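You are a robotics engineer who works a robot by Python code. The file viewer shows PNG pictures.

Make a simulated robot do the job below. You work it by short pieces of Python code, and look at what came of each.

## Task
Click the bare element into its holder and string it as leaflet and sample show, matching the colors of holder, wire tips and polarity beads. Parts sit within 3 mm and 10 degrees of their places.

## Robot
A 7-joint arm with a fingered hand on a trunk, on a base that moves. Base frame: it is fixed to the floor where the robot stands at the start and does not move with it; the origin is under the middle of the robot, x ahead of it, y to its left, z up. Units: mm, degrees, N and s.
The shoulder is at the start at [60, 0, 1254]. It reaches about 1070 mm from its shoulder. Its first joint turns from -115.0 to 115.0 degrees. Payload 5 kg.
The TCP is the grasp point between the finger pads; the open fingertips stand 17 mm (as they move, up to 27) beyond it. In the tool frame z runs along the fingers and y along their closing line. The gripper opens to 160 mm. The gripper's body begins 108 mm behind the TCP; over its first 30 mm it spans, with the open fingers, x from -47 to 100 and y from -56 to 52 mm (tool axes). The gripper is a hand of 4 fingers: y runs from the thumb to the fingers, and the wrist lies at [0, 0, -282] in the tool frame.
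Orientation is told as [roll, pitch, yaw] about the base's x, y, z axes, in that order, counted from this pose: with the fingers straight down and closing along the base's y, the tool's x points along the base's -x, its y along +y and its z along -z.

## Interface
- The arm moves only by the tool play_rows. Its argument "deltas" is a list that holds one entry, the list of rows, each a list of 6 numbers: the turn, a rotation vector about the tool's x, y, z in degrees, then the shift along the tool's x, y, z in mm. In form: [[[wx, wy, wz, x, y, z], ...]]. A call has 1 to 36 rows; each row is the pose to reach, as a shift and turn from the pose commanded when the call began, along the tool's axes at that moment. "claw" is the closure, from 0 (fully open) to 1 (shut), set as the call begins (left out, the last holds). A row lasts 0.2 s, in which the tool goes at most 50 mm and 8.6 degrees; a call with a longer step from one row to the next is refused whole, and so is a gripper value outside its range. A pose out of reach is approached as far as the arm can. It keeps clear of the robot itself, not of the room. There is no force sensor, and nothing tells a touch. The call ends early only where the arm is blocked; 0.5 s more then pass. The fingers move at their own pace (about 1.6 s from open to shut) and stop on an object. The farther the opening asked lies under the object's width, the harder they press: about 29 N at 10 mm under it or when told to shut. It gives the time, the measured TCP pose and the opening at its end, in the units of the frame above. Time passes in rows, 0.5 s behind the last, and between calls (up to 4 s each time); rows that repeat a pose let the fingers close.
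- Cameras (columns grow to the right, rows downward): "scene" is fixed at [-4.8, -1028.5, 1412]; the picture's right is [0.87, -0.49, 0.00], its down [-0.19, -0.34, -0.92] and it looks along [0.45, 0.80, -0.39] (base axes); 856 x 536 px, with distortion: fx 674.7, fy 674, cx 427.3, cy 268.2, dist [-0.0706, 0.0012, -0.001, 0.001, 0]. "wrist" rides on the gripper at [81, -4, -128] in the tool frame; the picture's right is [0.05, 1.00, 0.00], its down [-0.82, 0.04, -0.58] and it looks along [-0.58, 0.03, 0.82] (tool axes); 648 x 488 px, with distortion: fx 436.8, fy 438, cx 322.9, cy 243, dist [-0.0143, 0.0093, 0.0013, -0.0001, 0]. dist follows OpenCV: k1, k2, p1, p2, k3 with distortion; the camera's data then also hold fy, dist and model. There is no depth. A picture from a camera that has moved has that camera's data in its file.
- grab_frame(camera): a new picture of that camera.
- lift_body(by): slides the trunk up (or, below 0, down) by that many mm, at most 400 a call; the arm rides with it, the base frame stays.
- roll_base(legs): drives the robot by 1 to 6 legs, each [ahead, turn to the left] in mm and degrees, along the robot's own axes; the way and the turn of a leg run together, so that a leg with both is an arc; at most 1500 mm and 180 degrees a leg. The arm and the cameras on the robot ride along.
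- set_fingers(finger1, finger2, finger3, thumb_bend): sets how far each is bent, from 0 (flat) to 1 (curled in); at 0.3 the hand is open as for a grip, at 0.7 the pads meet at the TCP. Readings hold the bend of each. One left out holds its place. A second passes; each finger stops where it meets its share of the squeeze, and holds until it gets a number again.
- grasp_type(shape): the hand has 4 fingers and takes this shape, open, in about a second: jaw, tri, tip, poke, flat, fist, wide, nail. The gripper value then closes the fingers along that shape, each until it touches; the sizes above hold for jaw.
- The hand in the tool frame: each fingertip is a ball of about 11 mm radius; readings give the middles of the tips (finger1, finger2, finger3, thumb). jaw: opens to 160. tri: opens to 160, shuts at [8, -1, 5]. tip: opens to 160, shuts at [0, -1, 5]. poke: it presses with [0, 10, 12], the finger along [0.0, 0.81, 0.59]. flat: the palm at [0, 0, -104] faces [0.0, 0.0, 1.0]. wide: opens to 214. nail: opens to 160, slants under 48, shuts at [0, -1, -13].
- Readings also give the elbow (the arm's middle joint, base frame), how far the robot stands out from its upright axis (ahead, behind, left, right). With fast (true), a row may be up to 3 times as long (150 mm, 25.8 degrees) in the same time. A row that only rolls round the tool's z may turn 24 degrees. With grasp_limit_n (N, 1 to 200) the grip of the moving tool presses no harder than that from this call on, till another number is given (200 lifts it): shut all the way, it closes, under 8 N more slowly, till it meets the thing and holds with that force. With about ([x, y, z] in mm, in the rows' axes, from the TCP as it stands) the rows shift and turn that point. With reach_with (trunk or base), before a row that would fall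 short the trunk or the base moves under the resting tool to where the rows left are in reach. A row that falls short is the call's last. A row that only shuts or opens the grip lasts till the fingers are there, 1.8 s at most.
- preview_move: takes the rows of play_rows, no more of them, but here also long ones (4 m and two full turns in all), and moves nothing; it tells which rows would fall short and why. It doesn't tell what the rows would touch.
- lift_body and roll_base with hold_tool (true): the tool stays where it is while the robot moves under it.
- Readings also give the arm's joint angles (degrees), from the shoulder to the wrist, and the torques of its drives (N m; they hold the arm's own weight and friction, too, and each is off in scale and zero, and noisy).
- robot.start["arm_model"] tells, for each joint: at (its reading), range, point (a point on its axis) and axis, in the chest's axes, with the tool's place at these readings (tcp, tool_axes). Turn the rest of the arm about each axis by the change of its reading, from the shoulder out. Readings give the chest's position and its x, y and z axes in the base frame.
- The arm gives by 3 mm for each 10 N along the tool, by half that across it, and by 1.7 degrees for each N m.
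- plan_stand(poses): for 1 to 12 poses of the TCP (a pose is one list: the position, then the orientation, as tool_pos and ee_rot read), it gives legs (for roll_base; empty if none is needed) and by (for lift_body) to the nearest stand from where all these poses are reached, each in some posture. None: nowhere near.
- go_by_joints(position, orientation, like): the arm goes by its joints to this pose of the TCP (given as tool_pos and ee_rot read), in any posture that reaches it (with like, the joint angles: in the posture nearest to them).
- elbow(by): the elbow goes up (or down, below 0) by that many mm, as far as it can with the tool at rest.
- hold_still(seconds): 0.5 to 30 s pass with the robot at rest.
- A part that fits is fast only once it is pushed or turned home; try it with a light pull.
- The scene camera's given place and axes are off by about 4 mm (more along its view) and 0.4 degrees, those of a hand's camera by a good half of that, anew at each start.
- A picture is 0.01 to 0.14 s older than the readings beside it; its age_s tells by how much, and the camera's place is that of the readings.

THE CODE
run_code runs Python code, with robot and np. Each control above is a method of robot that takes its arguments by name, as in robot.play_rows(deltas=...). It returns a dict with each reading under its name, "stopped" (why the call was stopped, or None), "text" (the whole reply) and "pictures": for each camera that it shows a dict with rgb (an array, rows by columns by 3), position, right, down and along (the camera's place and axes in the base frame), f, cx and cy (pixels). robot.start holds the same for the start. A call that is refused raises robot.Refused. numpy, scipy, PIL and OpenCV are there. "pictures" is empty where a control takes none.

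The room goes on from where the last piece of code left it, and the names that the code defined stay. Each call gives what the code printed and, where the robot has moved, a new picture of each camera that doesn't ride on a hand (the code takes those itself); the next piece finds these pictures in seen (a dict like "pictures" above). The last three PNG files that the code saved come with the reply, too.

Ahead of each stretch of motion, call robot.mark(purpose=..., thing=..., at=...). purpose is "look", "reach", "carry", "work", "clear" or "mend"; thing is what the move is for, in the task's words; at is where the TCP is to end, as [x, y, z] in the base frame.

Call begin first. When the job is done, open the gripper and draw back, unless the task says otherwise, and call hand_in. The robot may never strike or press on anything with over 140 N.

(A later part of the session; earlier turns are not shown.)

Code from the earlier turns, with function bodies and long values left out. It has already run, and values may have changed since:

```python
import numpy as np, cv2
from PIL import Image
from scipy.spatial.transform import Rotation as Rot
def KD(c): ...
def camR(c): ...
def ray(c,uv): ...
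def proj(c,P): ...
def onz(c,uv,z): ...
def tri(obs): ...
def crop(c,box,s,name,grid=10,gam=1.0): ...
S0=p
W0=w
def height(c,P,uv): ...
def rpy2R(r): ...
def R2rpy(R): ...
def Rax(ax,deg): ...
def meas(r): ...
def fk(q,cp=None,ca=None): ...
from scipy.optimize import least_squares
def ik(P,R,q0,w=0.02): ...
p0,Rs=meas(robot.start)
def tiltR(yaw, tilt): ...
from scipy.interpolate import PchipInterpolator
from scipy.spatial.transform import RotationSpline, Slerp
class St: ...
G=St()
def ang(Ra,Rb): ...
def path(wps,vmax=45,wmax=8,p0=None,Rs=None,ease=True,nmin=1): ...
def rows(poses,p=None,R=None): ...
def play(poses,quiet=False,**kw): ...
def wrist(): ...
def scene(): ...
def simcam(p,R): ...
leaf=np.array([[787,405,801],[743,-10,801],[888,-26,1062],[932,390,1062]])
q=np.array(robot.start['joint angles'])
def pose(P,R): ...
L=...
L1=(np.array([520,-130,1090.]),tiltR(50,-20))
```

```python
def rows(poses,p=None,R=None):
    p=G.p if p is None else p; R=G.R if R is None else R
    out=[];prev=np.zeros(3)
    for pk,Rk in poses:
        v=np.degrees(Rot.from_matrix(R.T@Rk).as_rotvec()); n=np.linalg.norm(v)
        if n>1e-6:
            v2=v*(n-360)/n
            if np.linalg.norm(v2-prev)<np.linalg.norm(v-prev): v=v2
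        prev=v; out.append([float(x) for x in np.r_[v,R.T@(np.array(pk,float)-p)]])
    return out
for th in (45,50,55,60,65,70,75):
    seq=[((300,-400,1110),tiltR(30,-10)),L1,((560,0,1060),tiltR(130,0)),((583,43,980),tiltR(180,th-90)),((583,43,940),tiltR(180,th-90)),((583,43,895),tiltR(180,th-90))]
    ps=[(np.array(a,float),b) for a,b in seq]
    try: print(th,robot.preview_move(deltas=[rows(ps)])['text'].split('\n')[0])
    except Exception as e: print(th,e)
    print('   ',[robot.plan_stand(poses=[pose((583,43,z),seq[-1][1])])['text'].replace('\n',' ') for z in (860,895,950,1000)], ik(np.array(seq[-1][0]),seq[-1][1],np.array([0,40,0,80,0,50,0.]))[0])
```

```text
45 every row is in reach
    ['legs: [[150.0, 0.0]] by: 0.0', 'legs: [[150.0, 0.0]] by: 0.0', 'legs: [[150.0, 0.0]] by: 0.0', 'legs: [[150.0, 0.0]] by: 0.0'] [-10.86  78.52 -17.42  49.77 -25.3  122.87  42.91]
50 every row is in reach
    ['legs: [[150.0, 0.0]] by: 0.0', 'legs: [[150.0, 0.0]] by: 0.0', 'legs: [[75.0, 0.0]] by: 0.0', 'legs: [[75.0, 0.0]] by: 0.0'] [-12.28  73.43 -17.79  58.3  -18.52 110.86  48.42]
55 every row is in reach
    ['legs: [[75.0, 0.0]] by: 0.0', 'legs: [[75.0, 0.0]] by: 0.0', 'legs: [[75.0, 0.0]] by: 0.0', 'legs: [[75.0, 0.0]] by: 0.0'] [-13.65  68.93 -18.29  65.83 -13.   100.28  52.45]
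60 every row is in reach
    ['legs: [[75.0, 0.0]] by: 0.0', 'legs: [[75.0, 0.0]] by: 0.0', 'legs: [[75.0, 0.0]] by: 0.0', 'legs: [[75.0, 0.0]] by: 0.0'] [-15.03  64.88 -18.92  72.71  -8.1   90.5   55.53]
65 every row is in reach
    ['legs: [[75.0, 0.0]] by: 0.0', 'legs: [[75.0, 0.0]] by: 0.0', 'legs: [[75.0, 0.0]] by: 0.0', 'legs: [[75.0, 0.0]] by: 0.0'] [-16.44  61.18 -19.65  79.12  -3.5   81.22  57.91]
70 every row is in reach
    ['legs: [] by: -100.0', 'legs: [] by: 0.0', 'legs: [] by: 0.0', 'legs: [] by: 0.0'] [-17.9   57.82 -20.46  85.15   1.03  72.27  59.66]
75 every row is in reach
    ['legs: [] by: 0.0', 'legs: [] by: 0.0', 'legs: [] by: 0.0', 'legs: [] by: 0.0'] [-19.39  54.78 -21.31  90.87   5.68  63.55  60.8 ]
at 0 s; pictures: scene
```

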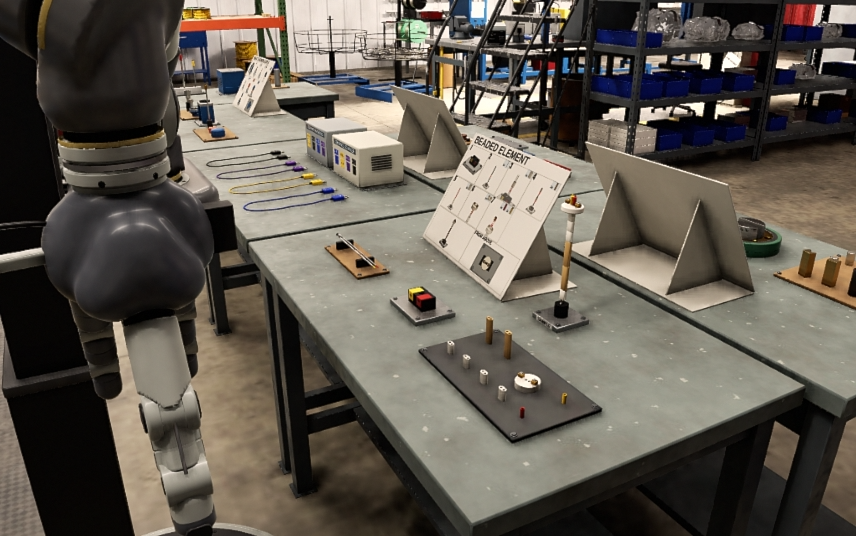

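```python
robot.mark(purpose='reach',thing='bare element',at=[572,390,825])
r=robot.grasp_type(shape='tip'); print(r['text'])
L1=(np.array([540,-80,1070.]),tiltR(50,-19))
print(proj(simcam(*L1),np.r_[leaf,[[583,43,835],[800,-130,1040]]]).round().tolist())
ps=path([((330,-400,1105),tiltR(28,-8)),L1])
print(len(ps),robot.preview_move(deltas=[rows(ps)])['text'])
r=play(ps)
print(r['text'])
W1=wrist(); Image.fromarray(W1['rgb']).rotate(180).resize((1296,976),Image.LANCZOS).save('a.png')
pm,Rm=meas(r); print('cam in tool',Rm.T@(W1['position']-pm), Rm.T@camR(W1))
```

```text
time_s: 0.9
tool_pos: [22.2, -604.0, 1128.8]
ee_rot: [-0.3, 0.1, 0.0]
grip_width: 159.8
shape: tip
bend: [0.06, 0.3, 0.06, 0.25]
fingertips: [[29.8, 118.0, -8.7], [-1.3, 89.4, 6.4], [-30.2, 117.9, -7.9], [-0.2, -93.1, 3.5]]
joint angles: [75.9, 35.7, -29.8, 85.8, -0.9, 75.0, 139.0]
joint torques: [0.2, -15.78, -2.17, -9.35, 0.13, 0.27, 0.12]
elbow: [101.1, -247.3, 1548.0]
trunk travel left (down, up): [-863.0, 127.0]
robot x, y, heading: [-0.7, 3.7, -0.0]
stands out: [308.0, 301.0, 345.0, 713.0]
chest position: [27.6, -0.2, 1258.6]
chest axes: [[0.9998, 0.0, -0.0219], [0.0, 1.0, 0.0002], [0.0219, -0.0002, 0.9998]]
[[383.0, 295.0], [213.0, 124.0], [30.0, 400.0], [305.0, 474.0], [373.0, 101.0], [-65.0, 298.0]]
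19 every row is in reach
fingertips at the last pose, as now bent (base frame): [[429.0, -28.0, 1068.0], [472.0, -20.0, 1062.0], [465.0, 16.0, 1087.0], [611.0, -139.0, 1065.0]]
t 5.8 pos [ 538.6  -79.  1070.4] err [-1.4  1.   0.4] rot err [-0.05  0.41 -0.  ] w 159.8 q [21.8, 14.9, 1.1, 125.3, 20.0, 42.5, 163.5] stop None
time_s: 5.8
tool_pos: [538.6, -79.0, 1070.4]
ee_rot: [0.3, -18.7, 49.9]
grip_width: 159.8
shape: tip
bend: [0.02, 0.3, 0.02, 0.3]
fingertips: [[30.3, 123.7, -12.5], [0.3, 90.2, 5.5], [-30.0, 123.1, -13.0], [-0.2, -93.1, 3.5]]
joint angles: [21.8, 14.9, 1.1, 125.3, 20.0, 42.5, 163.5]
joint torques: [-0.1, -10.36, 1.91, -7.78, 0.59, 0.41, 0.21]
elbow: [189.7, -49.1, 1620.8]
joints allow a turn about the tool's z of: [10.0, -360.0]
trunk travel left (down, up): [-863.0, 127.0]
robot x, y, heading: [-0.7, 3.7, -0.0]
stands out: [633.0, 301.0, 345.0, 345.0]
chest position: [27.6, 0.0, 1259.1]
chest axes: [[0.9998, 0.0, -0.0219], [0.0, 1.0, 0.0], [0.0219, 0.0, 0.9998]]
cam in tool [  82.6    -5.42 -126.17] [[ 0.05 -0.81 -0.58]
 [ 1.    0.04  0.03]
 [ 0.   -0.58  0.82]]
at 6 s; pictures: scene, a.png
```

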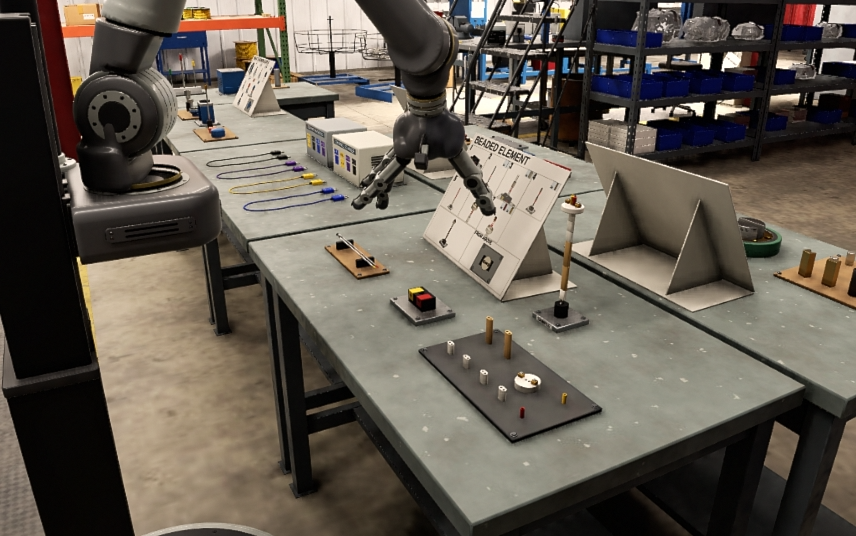

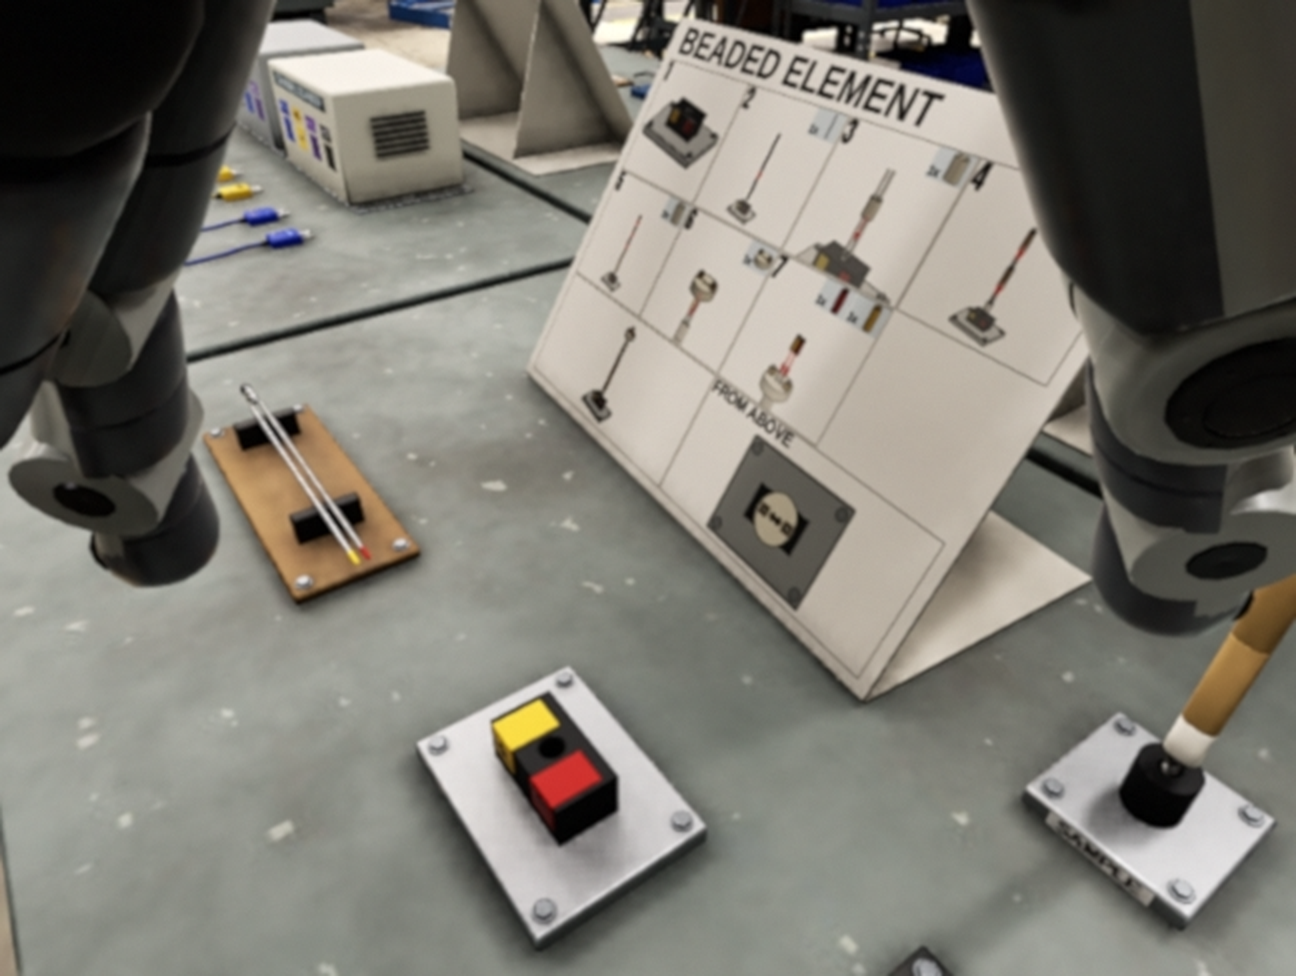

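```python
w=robot.grab_frame(camera='wrist'); print(w['text'], w['taken']); Wb=w['pictures']['wrist']; print(W1['position'],Wb['position'],W1['along'],Wb['along'])
def flip(uv): return (647-uv[0]/2+.25, 487-uv[1]/2+.25)
src=np.float32([flip(x) for x in [(679,18),(1183,138),(864,698),(527,373)]])
H=cv2.getPerspectiveTransform(src,np.float32([[0,0],[1260,0],[1260,900],[0,900]]))
avg=np.mean([wrist()['rgb'] for _ in range(4)],axis=0).astype(np.uint8); W1['rgb']=avg
Image.fromarray(cv2.warpPerspective(avg,H,(1260,900),flags=cv2.INTER_CUBIC)).save('a.png')
crop(W1,(285,5,450,165),7,'b.png',gam=.7)
crop(W1,(430,180,555,305),9,'c.png')
```

```text
taken 
[ 466.8 -173.7 1163.4] [ 466.8 -173.7 1163.4] [ 0.5   0.64 -0.59] [ 0.5   0.64 -0.59]
at 6 s; pictures: a.png, b.png, c.png
```

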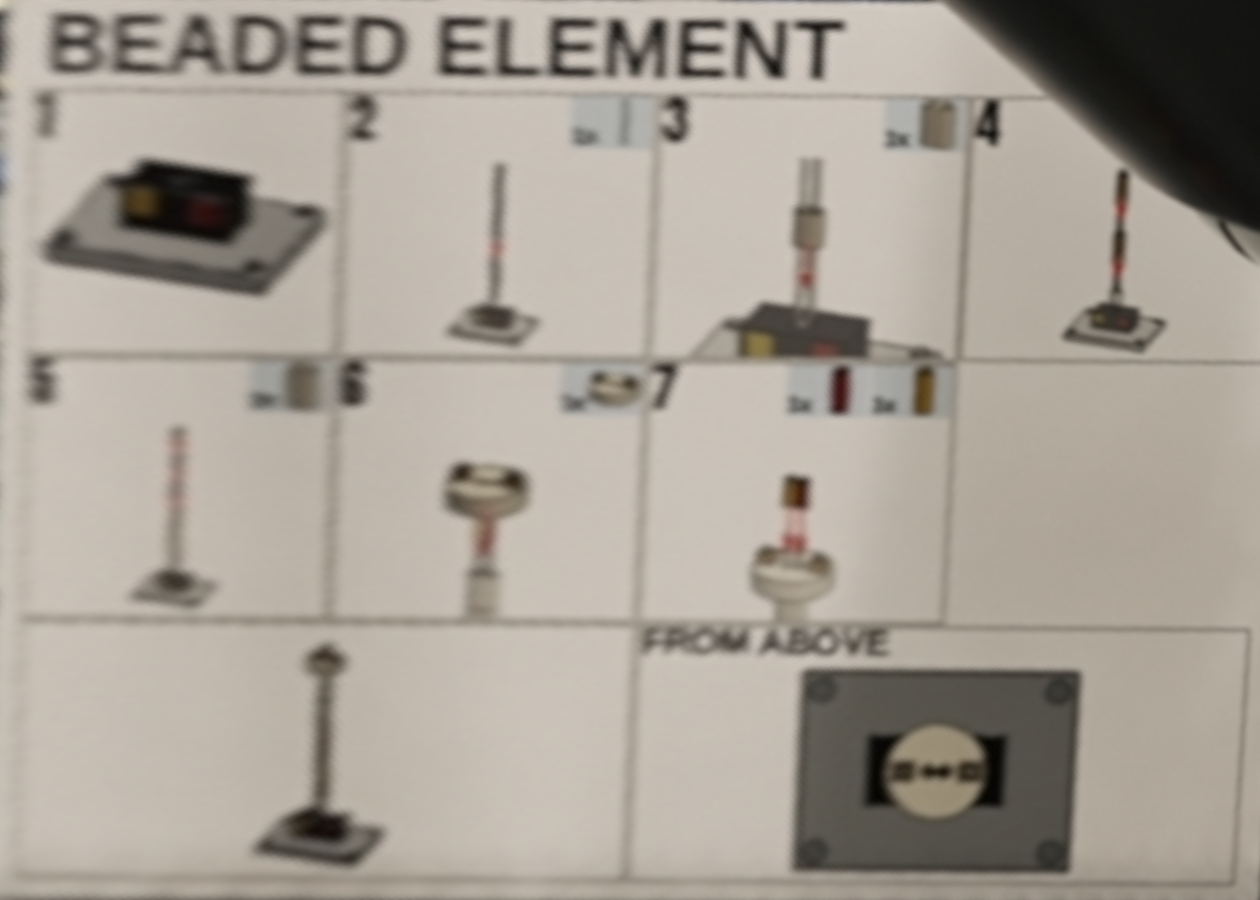

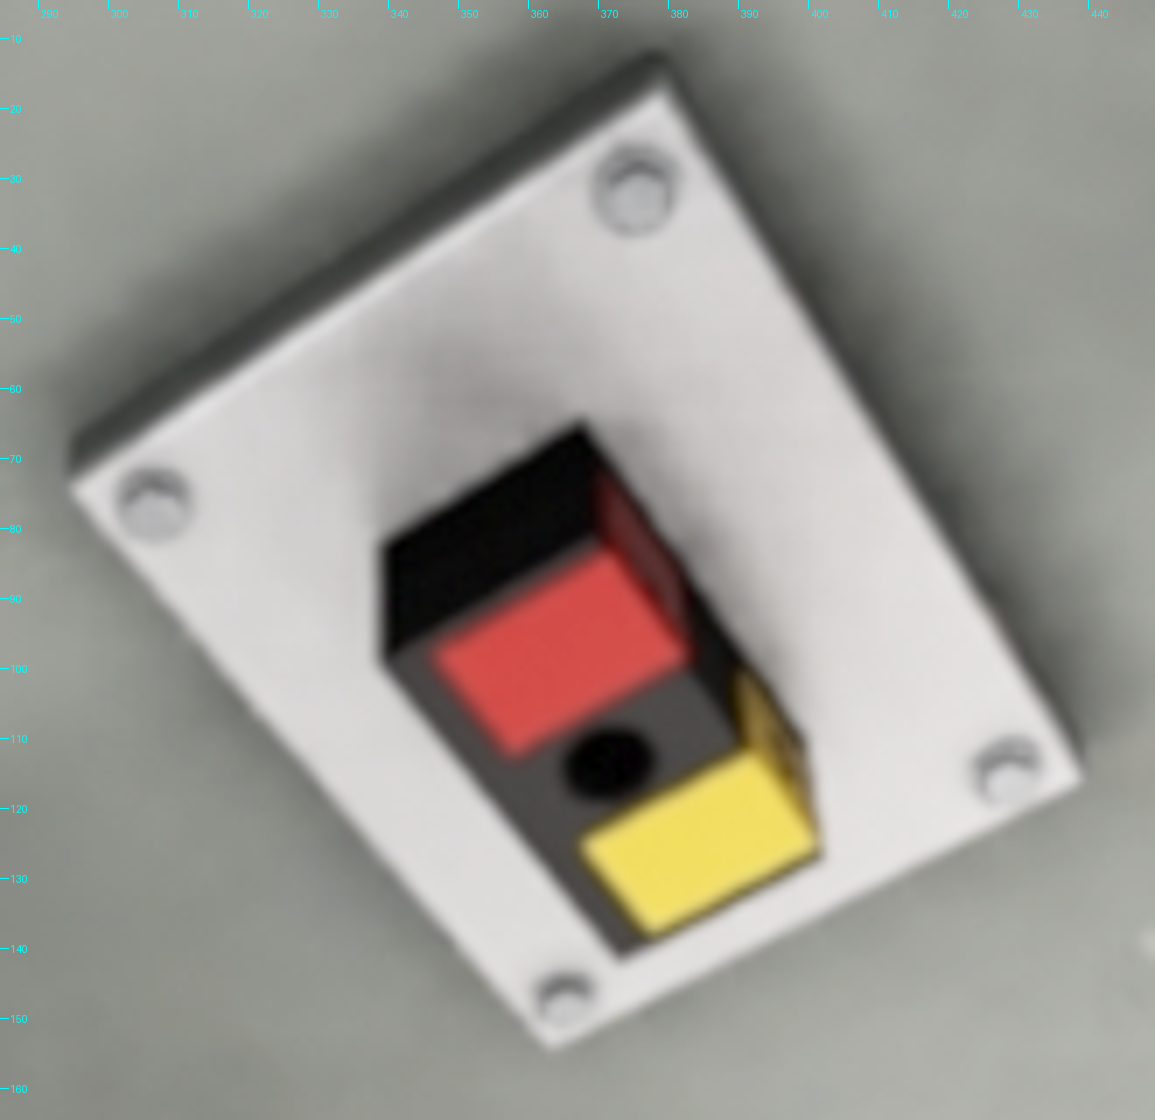

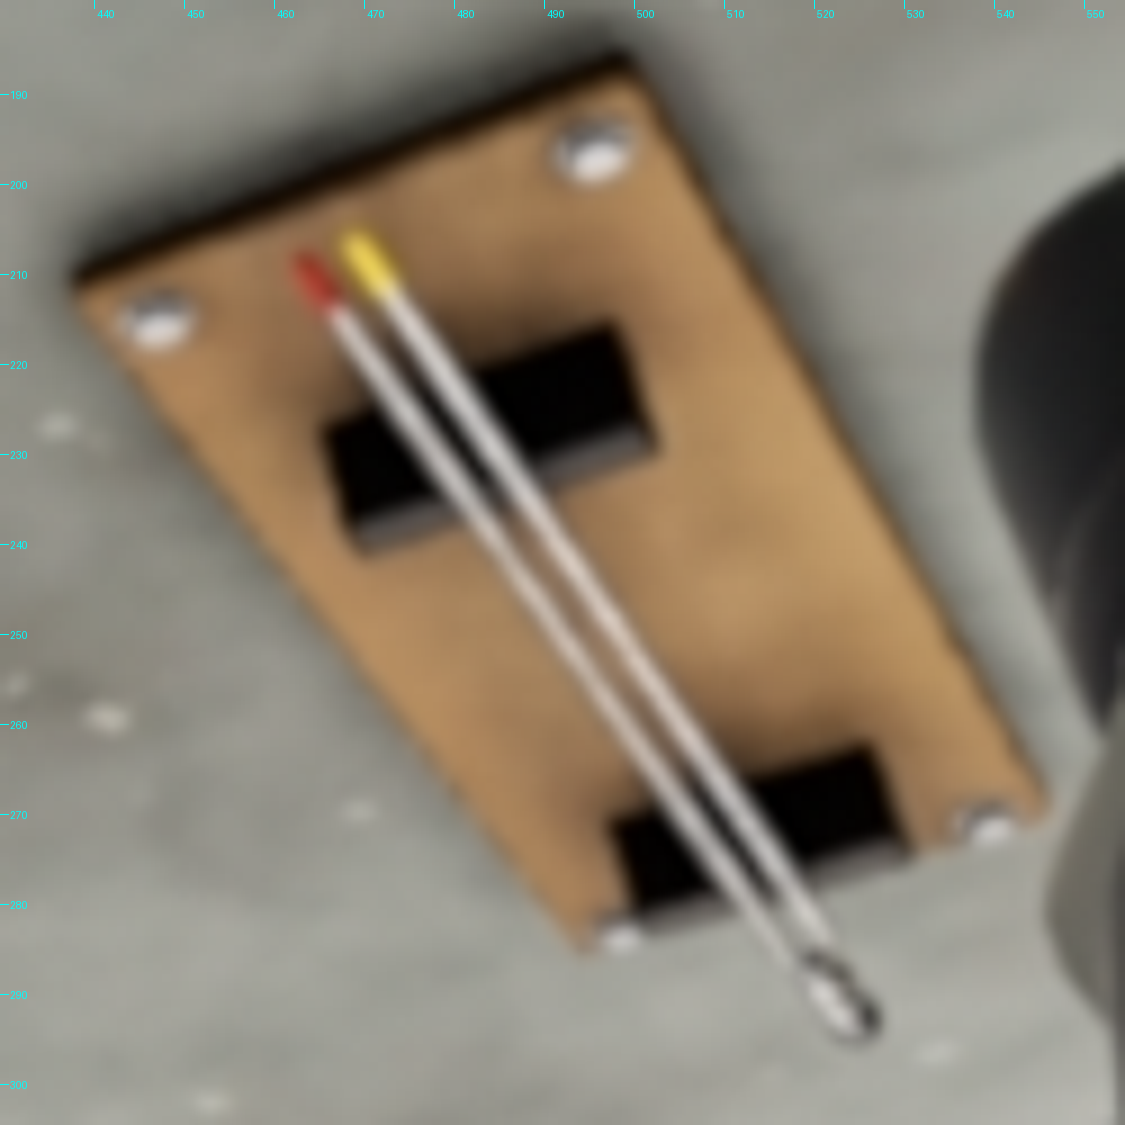

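```python
pairs={'hs FR':((417.3,317),(375.3,33.3)),'hs BR':((449.3,309.3),(306.5,77.5)),'hs FL':((394.7,297.5),(428.8,116.5)),'blk top FR':((421.3,299.5),(370,80.5)),'blk top BR':((435,296.5),(339,98.5)),'blk top FL':((407.7,288.5),(402,126.5)),
'yel':((373.7,266.5),(470.5,208.8)),'red':((376.7,266),(464.7,211)),'junc':((336.8,233.8),(524.7,292.3)),'rs FR':((359,273.5),(495.7,197.3)),'rs BR':((384.3,268.5),(447,216)),'rs FL':((328.3,245.3),(539.3,271.5))}
for k,(a,b) in pairs.items(): print(k,*tri([(S0,a),(W1,b)]))
for z in (834,): 
    print('hole',onz(W1,(371.5,113.7),z),[onz(W1,u,z) for u in [(370,80.5),(339,98.5),(373.5,142),(402,126.5)]])
crop(W1,(10,20,150,150),8,'a.png',gam=.7)
```

```text
hs FR [551.93   3.47 806.  ] [array([-0., -0.]), array([-0.1,  0. ])]
hs BR [624.15   1.6  805.96] [array([ 0.2, -0. ]), array([ 0.4, -0.1])]
hs FL [555.31 109.63 803.1 ] [array([-0.3, -0.1]), array([-0.7, -0.1])]
blk top FR [571.96  24.06 830.53] [array([-0.2, -0. ]), array([-0.4,  0. ])]
blk top BR [603.6   23.62 829.9 ] [array([ 0.1, -0. ]), array([ 0.3, -0.1])]
blk top FL [573.99  84.88 829.41] [array([-0., -0.]), array([-0.,  0.])]
yel [572.32 249.63 818.54] [array([-0.7, -0.4]), array([-1.5, -0.5])]
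red [579.76 249.86 818.14] [array([-0.8, -0.4]), array([-1.5, -0.5])]
junc [579.86 485.69 820.87] [array([-0.6, -0.8]), array([-1.2, -1.1])]
rs FR [544.69 270.48 799.41] [array([-0.7, -0.4]), array([-1.4, -0.6])]
rs BR [609.   271.67 797.48] [array([-0.7, -0.3]), array([-1.3, -0.3])]
rs FL [549.28 471.25 800.85] [array([-0.8, -1. ]), array([-1.7, -1.5])]
hole [587.75  51.99 834.  ] [array([570.57,  22.17, 834.  ]), array([602.14,  21.09, 834.  ]), array([603.95,  81.51, 834.  ]), array([572.5 ,  81.33, 834.  ])]
at 6 s; pictures: a.png
```

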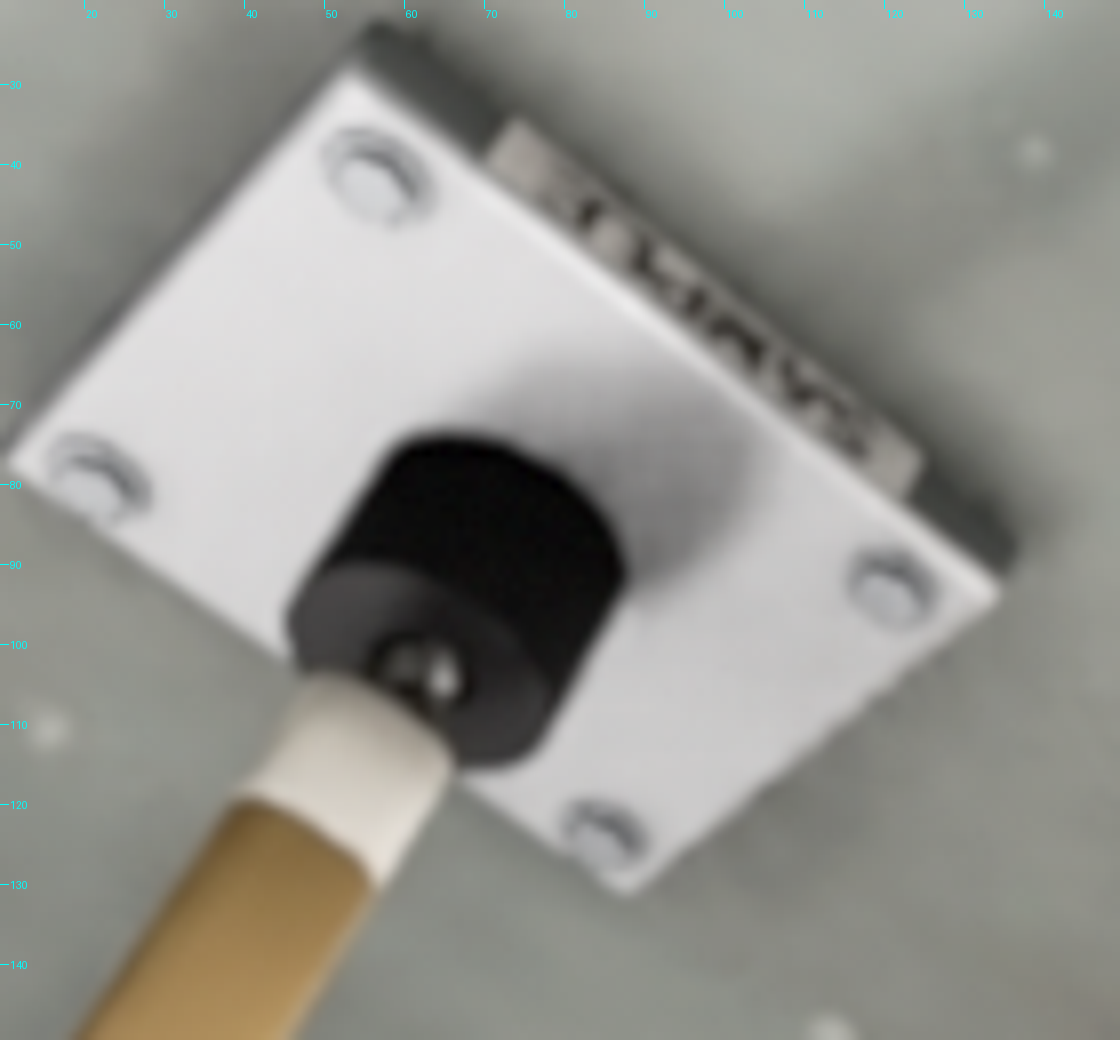

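```python
P2=(np.array([585,70,985.]),tiltR(165,12))
print(proj(simcam(*P2),[[587,52,832],[552,3,806],[624,1,806],[555,109,806],[575,250,820]]).round().tolist())
ps=path([P2]); print(len(ps),robot.preview_move(deltas=[rows(ps)])['text'])
r=play(ps,claw=0.3); print(r['fingertips'],r['bend'])
W2=wrist(); crop(W2,(0,0,648,488),2,'a.png',grid=50)
pm,Rm=meas(r); print('cam in tool',Rm.T@(W2['position']-pm), 'vs cmd',G.R.T@(W2['position']-G.p))
```

```text
[[348.0, 131.0], [420.0, 158.0], [409.0, 54.0], [279.0, 184.0], [84.0, 204.0]]
17 every row is in reach
fingertips at the last pose, as now bent (base frame): [[578.0, -55.0, 1003.0], [562.0, -17.0, 978.0], [521.0, -40.0, 990.0], [609.0, 160.0, 980.0]]
t 9.8 pos [583.1  70.4 982.9] err [-1.9  0.4 -2.1] rot err [-0.04  0.22  0.18] w 112.3 q [-5.9, 27.0, 5.7, 121.9, -29.1, 24.0, 130.4] stop None
[[30.3, 123.7, -12.5], [-0.2, 65.8, 7.0], [-30.0, 123.1, -13.0], [-0.1, -69.2, 3.7]] [0.02, 0.42, 0.02, 0.42]
cam in tool [  82.09   -2.13 -127.41] vs cmd [  80.19   -2.43 -125.47]
at 10 s; pictures: scene, a.png
```

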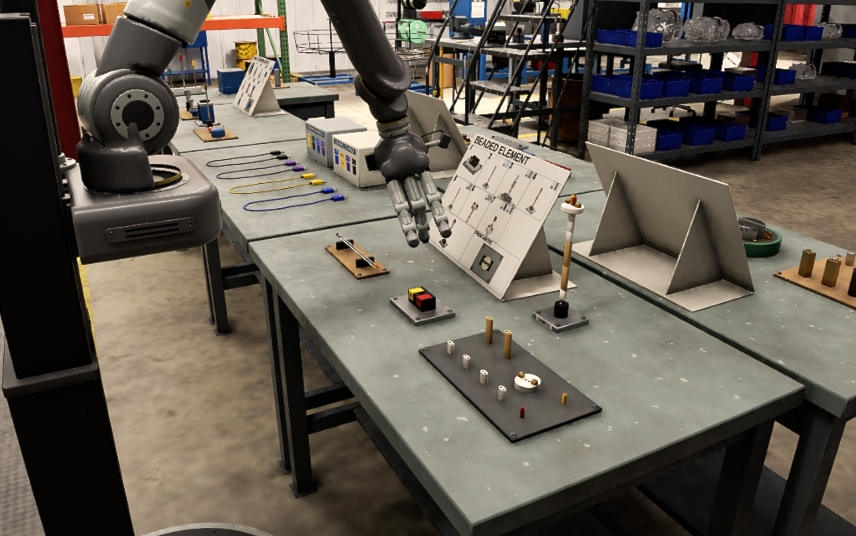

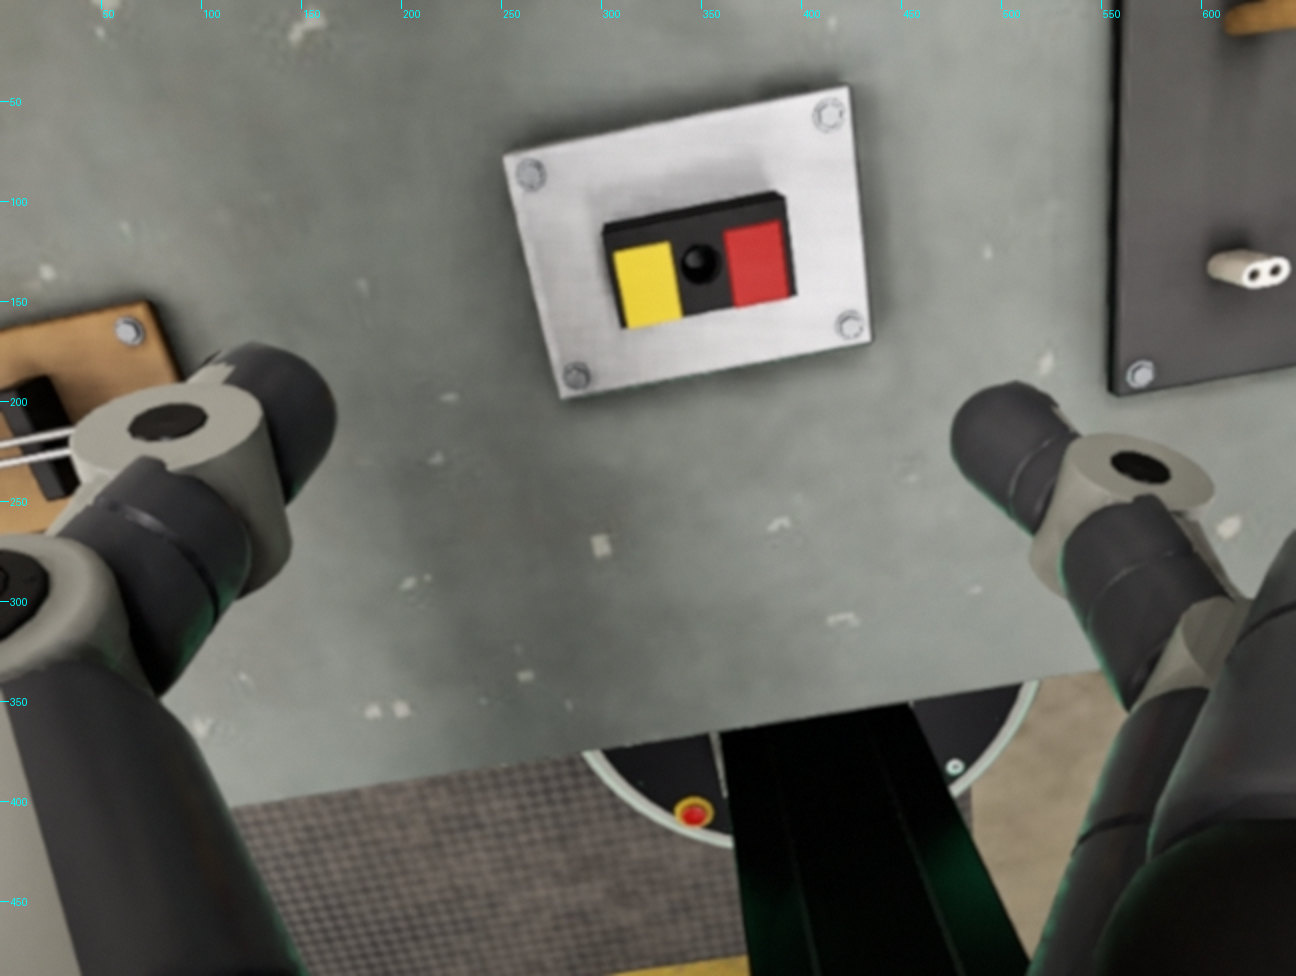

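```python
def wavg(n=4):
    c=wrist(); c['rgb']=np.mean([c['rgb']]+[wrist()['rgb'] for _ in range(n-1)],axis=0).round().astype(np.uint8); return c
W2=wavg()
crop(W2,(245,35,445,205),6,'a.png',gam=.8)
crop(W2,(295,85,405,170),11,'b.png',gam=.5)
crop(W2,(548,110,648,205),11,'c.png')
```

```text
at 10 s; pictures: a.png, b.png, c.png
```

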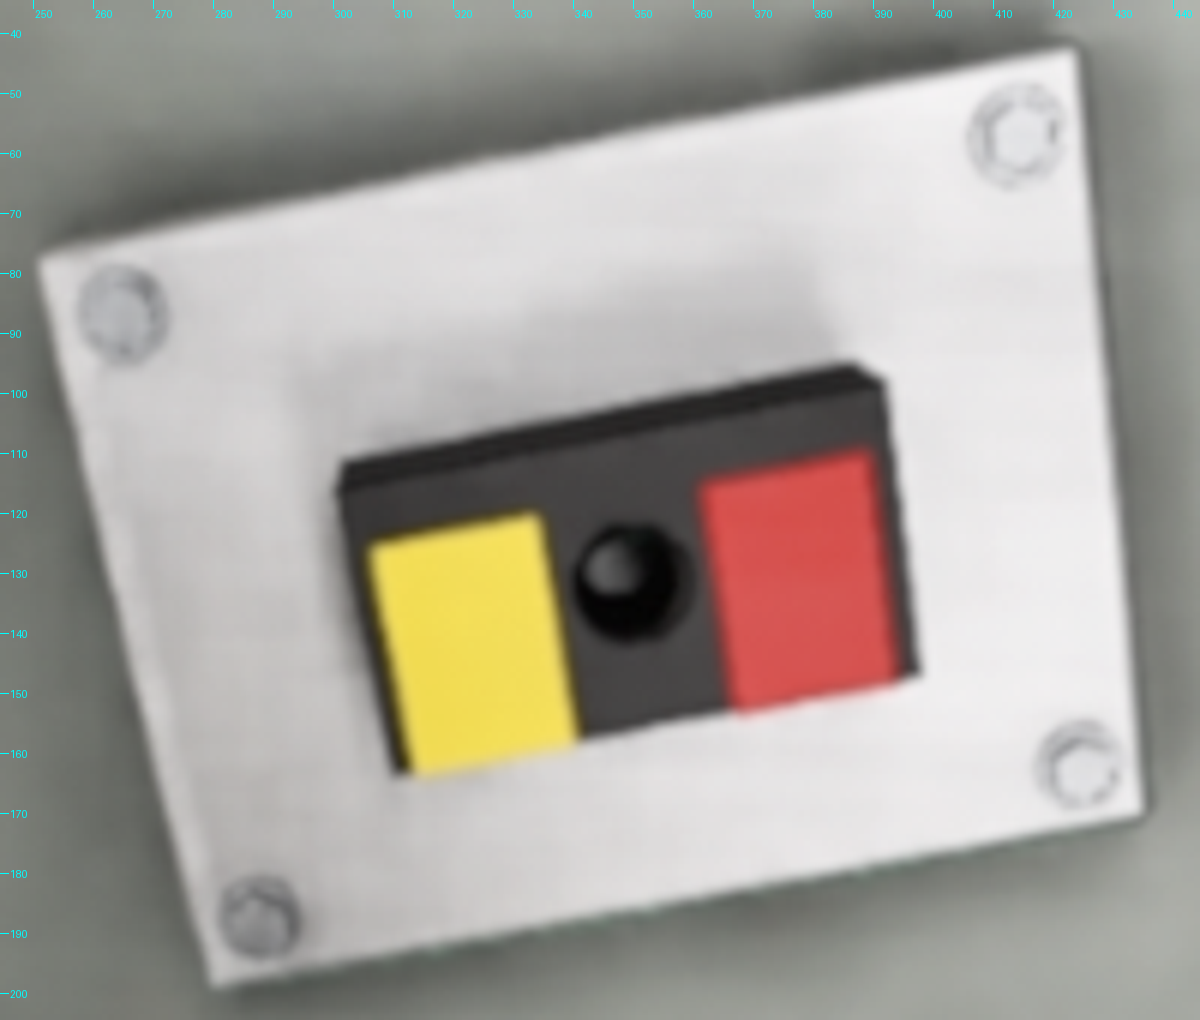

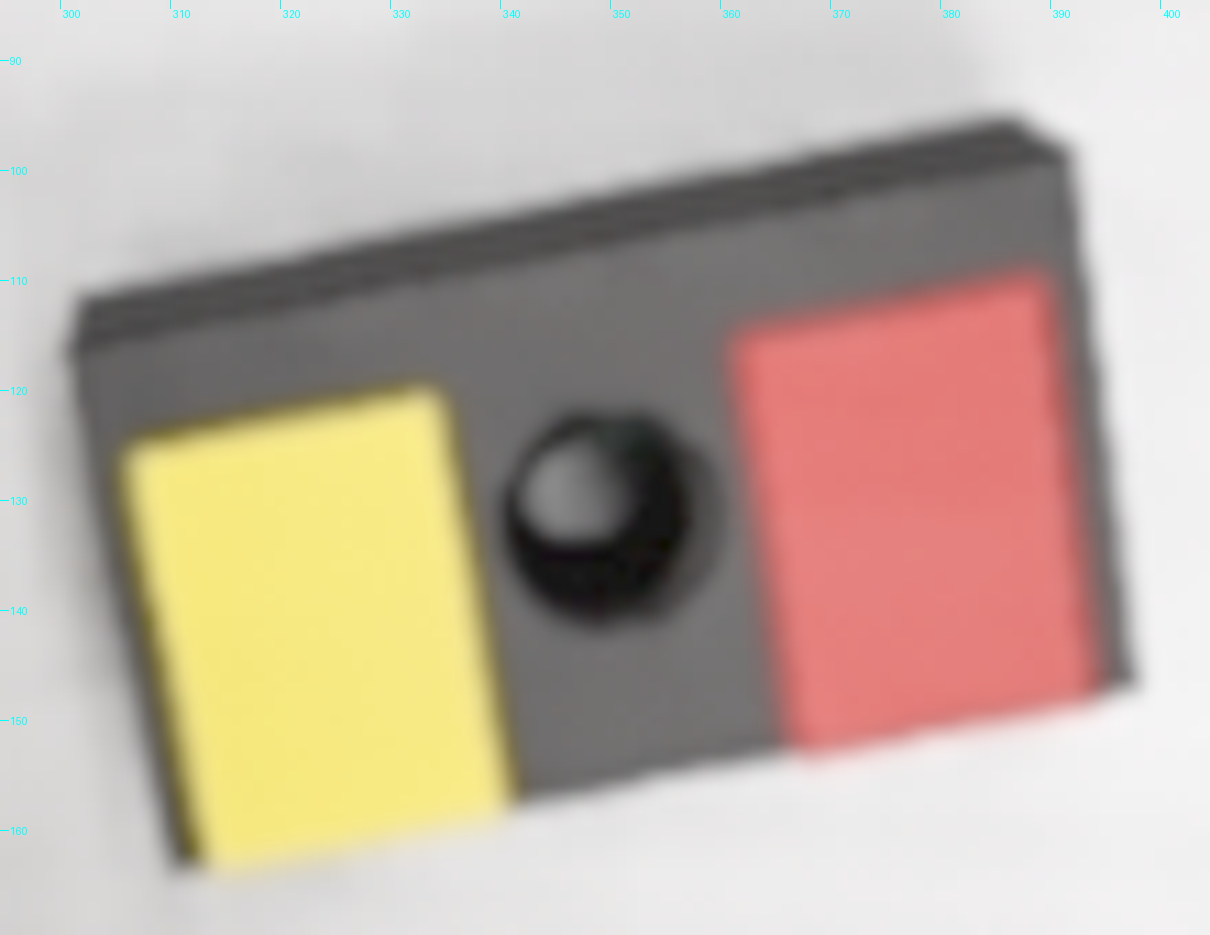

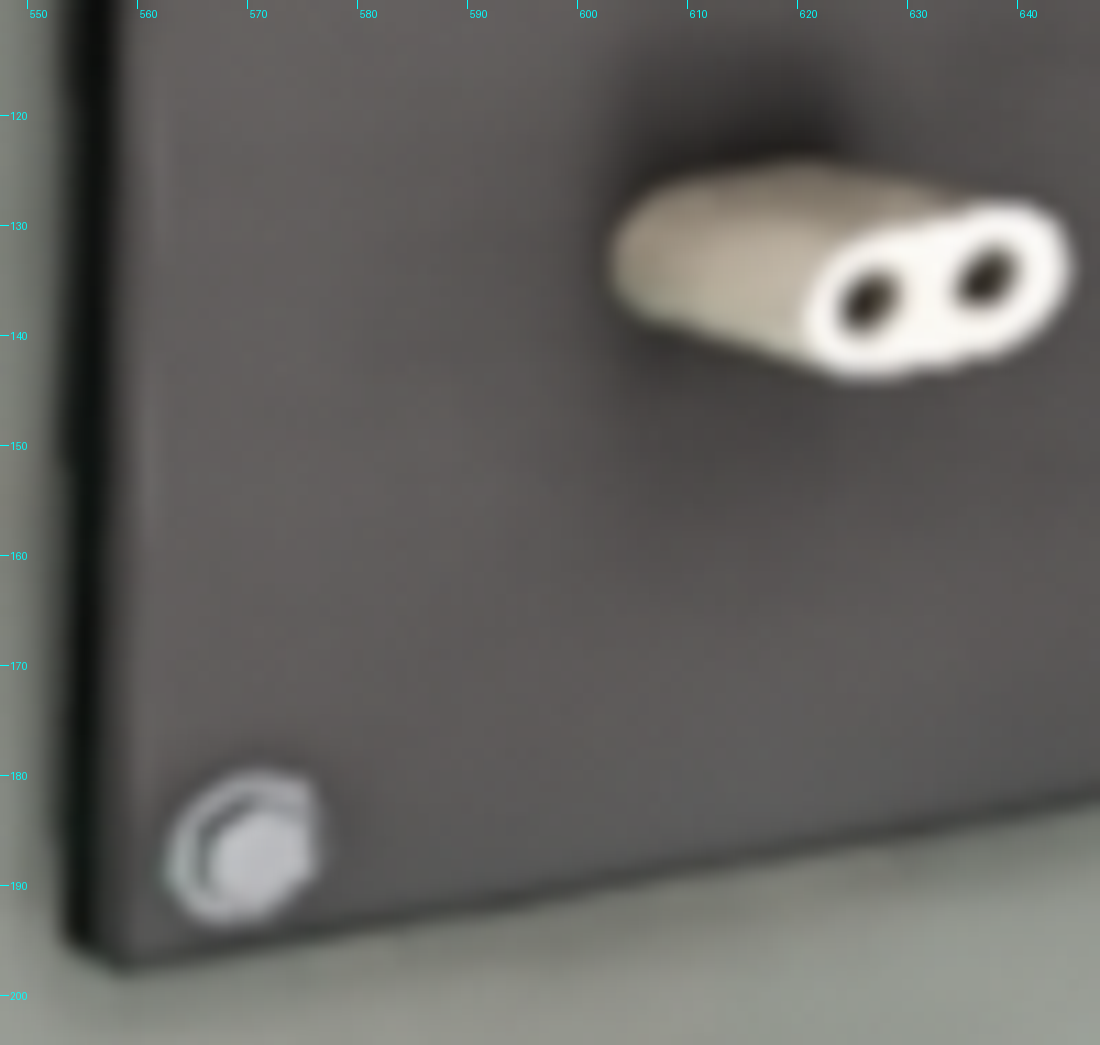

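```python
CAM={'S':S0,'W0':W0,'W1':W1,'W2':W2}
TOOLR={'W0':Rs,'W1':L1[1],'W2':P2[1]}
OBS=[]
def add(cn,d,sig=0.5):
    for k,uv in d.items(): OBS.append((cn,k,np.array(uv,float),sig))
add('S',{'screwA':(513,434),'redtop':(521.8,407.3),'yeltop':(564.3,393.8),'w4top':(502,387.8),'disc':(527,379.8),'cornerB':(601.5,407.5),'cornerA':(512,439),'w1top':(450.8,343),'screwFL':(423.6,349.2)})
add('W0',{'screwA':(445.3,373.5),'redtop':(461,396.5),'yeltop':(448.7,425.7),'w4top':(495.2,400.5),'disc':(490.2,416.8),'cornerB':(420,429),'cornerA':(441.5,369.5)},.6)
for k,(a,b) in pairs.items(): add('S',{k:a},.6); add('W1',{k:b},.6)
add('W1',{'pFR':(379,17.5),'pBR':(294.5,74.3),'pBL':(363.5,154.5),'pFL':(439,116),'hs BL':(365.3,148),'blk top BL':(373.5,142),'hole':(371.5,113.7)})
add('S',{'pFL':(389.5,298.5),'pFR':(415.5,321),'pBR':(455,312)},.6)
add('W2',{'hs BR':(414,57),'hs BL':(264.5,86.5),'hs FL':(287.7,187.5),'hs FR':(424.7,162.5),'pBR':(424,42),'pBL':(251,77),'pFL':(279.7,199),'pFR':(435,170),'blk top BR':(392,98.5),'blk top BL':(300.7,116),'blk top FL':(310,163.7),'blk top FR':(397.8,147),'hole':(350.3,131.8),'w1top':(631.8,136),'screwFL':(571,187.8),'rs BR':(64,165.5)})
SAMEZ=[['hs BR','hs BL','hs FL','hs FR'],['pBR','pBL','pFL','pFR'],['blk top BR','blk top BL','blk top FL','blk top FR','hole'],['rs FR','rs BR','rs FL'],['screwA','screwFL'],['w1top','w4top'],['cornerA','cornerB'],['redtop','yeltop'],['yel','red']]
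def adj(c,dp,dr):
    c2=dict(c); M=Rot.from_rotvec(np.radians(dr)).as_matrix()@camR(c)
    c2.update(position=np.array(c['position'])+dp,right=M[:,0],down=M[:,1],along=M[:,2]); return c2
def BA(verbose=True,sp=1.0,sr=0.15):
    global PT,CA,MOUNT
    cn=list(CAM); cnt={}
    for o in OBS: cnt.setdefault(o[1],[]).append(o)
    pn=[k for k in cnt if len(cnt[k])>1]
    P0=np.array([tri([(CAM[o[0]],o[2]) for o in cnt[k]])[0] for k in pn])
    by={c:[o for o in OBS if o[0]==c and o[1] in pn] for c in cn}
    idx={c:[pn.index(o[1]) for o in by[c]] for c in cn}
    uv={c:np.array([o[2] for o in by[c]]) for c in cn}; sg={c:np.array([o[3] for o in by[c]])[:,None] for c in cn}
    nc=len(cn)
    def cams(x):
        m=x[:6];out={}
        for i,c in enumerate(cn):
            d=x[6+6*i:12+6*i]
            if c=='S': out[c]=adj(CAM[c],d[:3],d[3:])
            else:
                M=camR(CAM[c]); out[c]=adj(CAM[c],d[:3]+M@m[:3],d[3:]+M@m[3:])
        return out
    def f(x):
        cs=cams(x);P=x[6+6*nc:].reshape(-1,3);res=[x[:3]/1.7,x[3:6]/.2]
        for i,c in enumerate(cn):
            d=x[6+6*i:12+6*i]; res+=[d[:3]/(4 if c=='S' else sp),d[3:]/(.3 if c=='S' else sr)]
            if len(by[c]): res.append(((proj(cs[c],P[idx[c]])-uv[c])/sg[c]).ravel())
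        for g in SAMEZ:
            z=[P[pn.index(k),2] for k in g if k in pn]
            if len(z)>1: res.append((np.array(z)-np.mean(z))/.15)
        return np.concatenate(res)
    s=least_squares(f,np.r_[np.zeros(6+6*nc),P0.ravel()],loss='soft_l1',f_scale=2,x_scale='jac')
    x=s.x;CA=cams(x);PT=dict(zip(pn,x[6+6*nc:].reshape(-1,3)));MOUNT=x[:6]
    if verbose:
        print('mount',x[:6],'cost',s.cost)
        for i,c in enumerate(cn):
            e=proj(CA[c],[PT[o[1]] for o in by[c]])-uv[c]
            print(c,x[6+6*i:12+6*i],'rms',np.sqrt((e**2).mean()).round(2),[(by[c][j][1],e[j].round(1)) for j in range(len(e)) if np.abs(e[j]).max()>1.2])
    return PT
BA()
for k,v in PT.items(): print(k,v)
z=PT['w1top'][2]; print(onz(CA['W2'],(626.5,137),z),onz(CA['W2'],(637.2,135),z))
```

```text
mount [-0.3   0.06 -0.35  0.07 -0.03  0.01] cost 9.691043699231756
S [ 1.61 -1.84 -0.96  0.2  -0.06  0.05] rms 0.21 []
W0 [-0.09  0.17  0.07  0.02 -0.02  0.03] rms 0.2 []
W1 [ 0.17 -0.15 -0.27 -0.09  0.01 -0.04] rms 0.24 []
W2 [-0.18  0.09  0.26 -0.02  0.01 -0.03] rms 0.14 []
screwA [ 498.5  -388.94  807.15]
redtop [ 535.44 -358.74  822.57]
yeltop [ 615.49 -361.47  822.57]
w4top [ 538.18 -303.05  825.25]
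disc [ 595.07 -293.01  816.76]
cornerB [ 659.36 -400.    804.29]
cornerA [ 492.56 -395.26  804.31]
w1top [ 541.97 -140.45  825.25]
screwFL [ 505.73 -109.2   807.15]
hs FR [550.15  -1.42 812.19]
hs BR [621.73  -3.16 812.15]
hs FL [552.74 100.23 812.17]
blk top FR [570.4   19.31 835.91]
blk top BR [601.55  18.43 835.9 ]
blk top FL [571.94  78.36 835.91]
yel [568.6  236.78 828.01]
red [575.65 236.5  828.01]
junc [577.06 471.19 828.54]
rs FR [541.79 257.5  809.16]
rs BR [603.19 255.79 809.16]
rs FL [546.84 457.32 809.16]
pFR [541.91  -9.03 809.14]
pBR [629.43 -11.28 809.17]
pBL [632.25 106.35 809.17]
pFL [544.79 108.49 809.16]
hs BL [624.55  98.4  812.14]
blk top BL [603.25  77.58 835.92]
hole [586.88  48.32 835.94]
[ 542.01 -136.89  825.25] [ 541.86 -144.05  825.25]
at 10 s; pictures: none, as the robot has not moved
```

```python
RE=tiltR(270-1.2,45)
CP=np.array([0,-1,5.5])
gE=np.array([575.4,392,828.])
pre=gE+np.array([0,-20,45])-RE@CP
ps=path([((575,250,945),tiltR(225,28)),(pre,RE)]); print(len(ps),robot.preview_move(deltas=[rows(ps)])['text'])
r=play(ps,claw=0.8); print(r['fingertips'],r['bend'])
W3=wavg(); crop(W3,(0,0,648,488),2,'a.png',grid=50)
pm,Rm=meas(r); print('cam in tool',Rm.T@(W3['position']-pm), 'vs cmd',G.R.T@(W3['position']-G.p))
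```

```text
16 every row is in reach
fingertips at the last pose, as now bent (base frame): [[699.0, 378.0, 906.0], [642.0, 372.0, 871.0], [698.0, 335.0, 863.0], [507.0, 373.0, 873.0]]
t 14.2 pos [575.1 368.8 876.3] err [-1.22  0.71 -0.59] rot err [0.11 0.49 0.3 ] w 31.9 q [29.3, 86.8, 63.7, 103.3, -71.2, 25.2, 45.8] stop None
[[30.2, 121.8, -12.3], [0.1, 25.4, 5.9], [-30.0, 117.8, -7.6], [0.3, -29.0, 3.9]] [0.03, 0.62, 0.07, 0.62]
cam in tool [  80.41   -5.13 -128.36] vs cmd [  80.26   -4.92 -127.64]
at 14 s; pictures: scene, a.png
```

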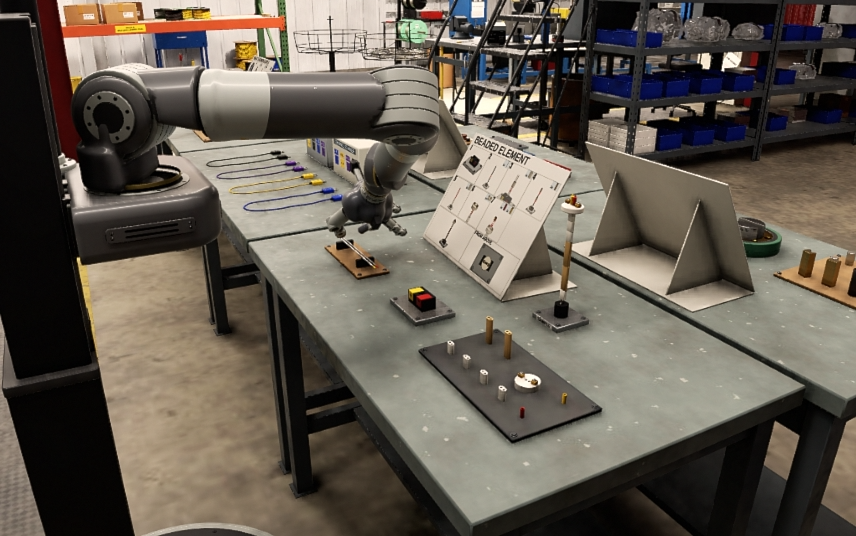

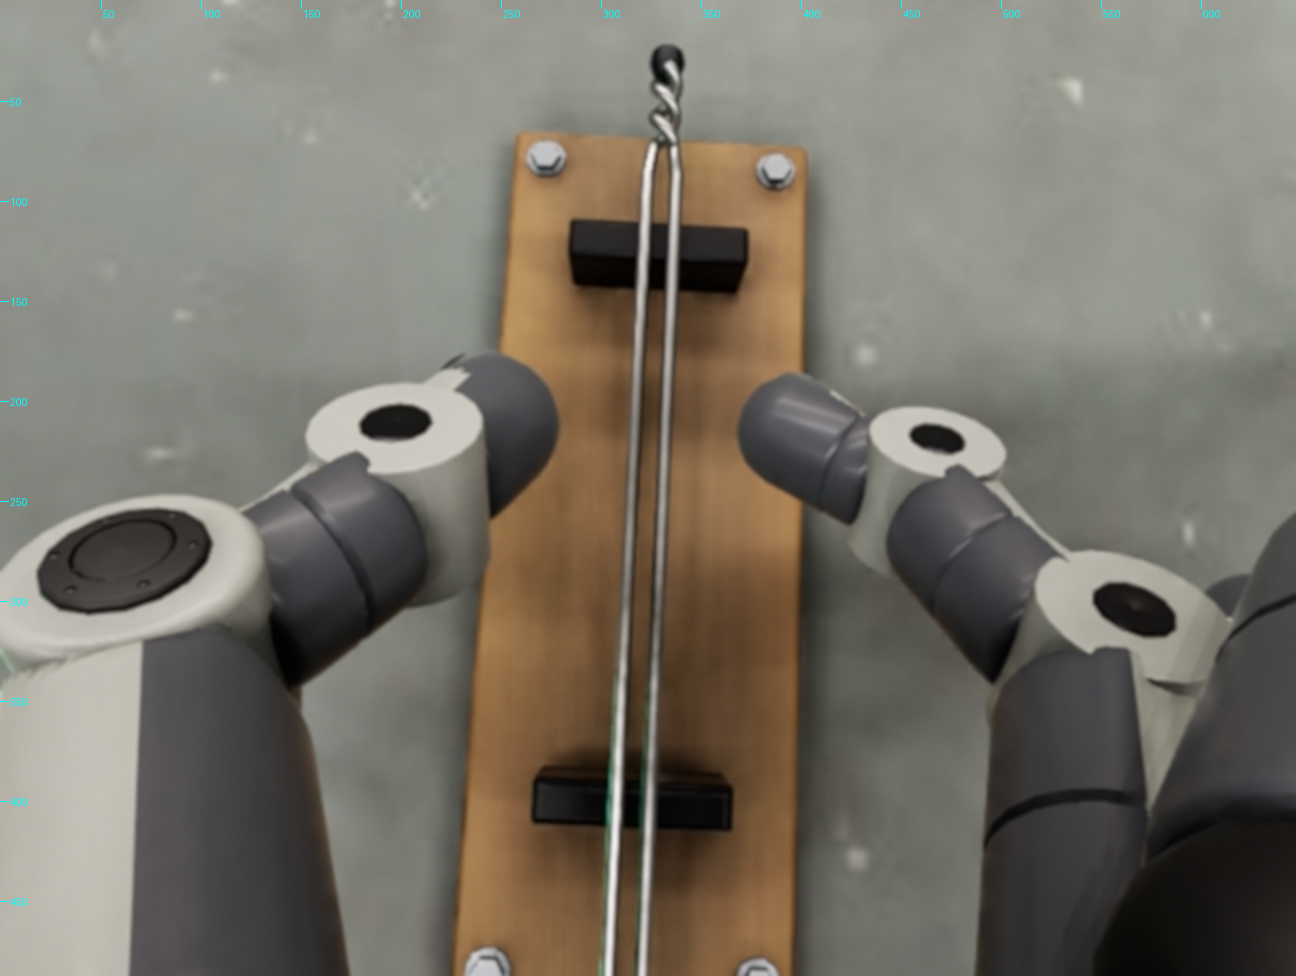

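```python
from PIL import ImageDraw
def overlay(c,box,s,name,pts=[],circ=[],gam=1.0,grid=10):
    im=crop(c,box,s,None,grid=grid,gam=gam); d=ImageDraw.Draw(im)
    f=lambda u:((u[0]-box[0]+.5)*s,(u[1]-box[1]+.5)*s)
    for u in pts:
        X,Y=f(u); d.line([X-6,Y,X+6,Y],fill=(0,255,0)); d.line([X,Y-6,X,Y+6],fill=(0,255,0))
    for u,r_ in circ:
        X,Y=f(u); d.ellipse([X-r_*s,Y-r_*s,X+r_*s,Y+r_*s],outline=(255,0,255))
    im.save(name)
# camera in tool frame (nominal), from mean of pictures
Rct=np.mean([Rs.T@camR(W0),meas(G.log[0][2])[1].T@camR(W1),meas(G.log[1][2])[1].T@camR(W2),meas(G.log[2][2])[1].T@camR(W3)],axis=0)
u_,_,vt=np.linalg.svd(Rct);Rct=u_@vt; print(Rct.round(4).tolist())
for c,Rm in [(W0,Rs),(W1,meas(G.log[0][2])[1]),(W2,meas(G.log[1][2])[1]),(W3,meas(G.log[2][2])[1])]: print(np.degrees(Rot.from_matrix(Rct.T@Rm.T@camR(c)).as_rotvec()))
CT=dict(W0); CT.update(position=np.array([81,-4,-128.]),right=Rct[:,0],down=Rct[:,1],along=Rct[:,2])
ft=np.array(r['fingertips']); uv=proj(CT,ft[[1,3]]); print(uv)
overlay(W3,(195,160,445,275),5,'a.png',pts=uv,circ=[(uv[0],10.5*437/158),(uv[1],12.7*437/156)])
crop(W3,(250,10,410,155),7,'b.png')
crop(W3,(220,370,410,488),6,'c.png')
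```

```text
[[0.0514, -0.816, -0.5758], [0.9987, 0.0421, 0.0295], [0.0002, -0.5766, 0.8171]]
[0.04 0.01 0.03]
[-0.15 -0.01 -0.12]
[ 0.06 -0.09  0.08]
[0.05 0.08 0.01]
[[393.12 215.25]
 [240.19 210.94]]
at 14 s; pictures: a.png, b.png, c.png
```

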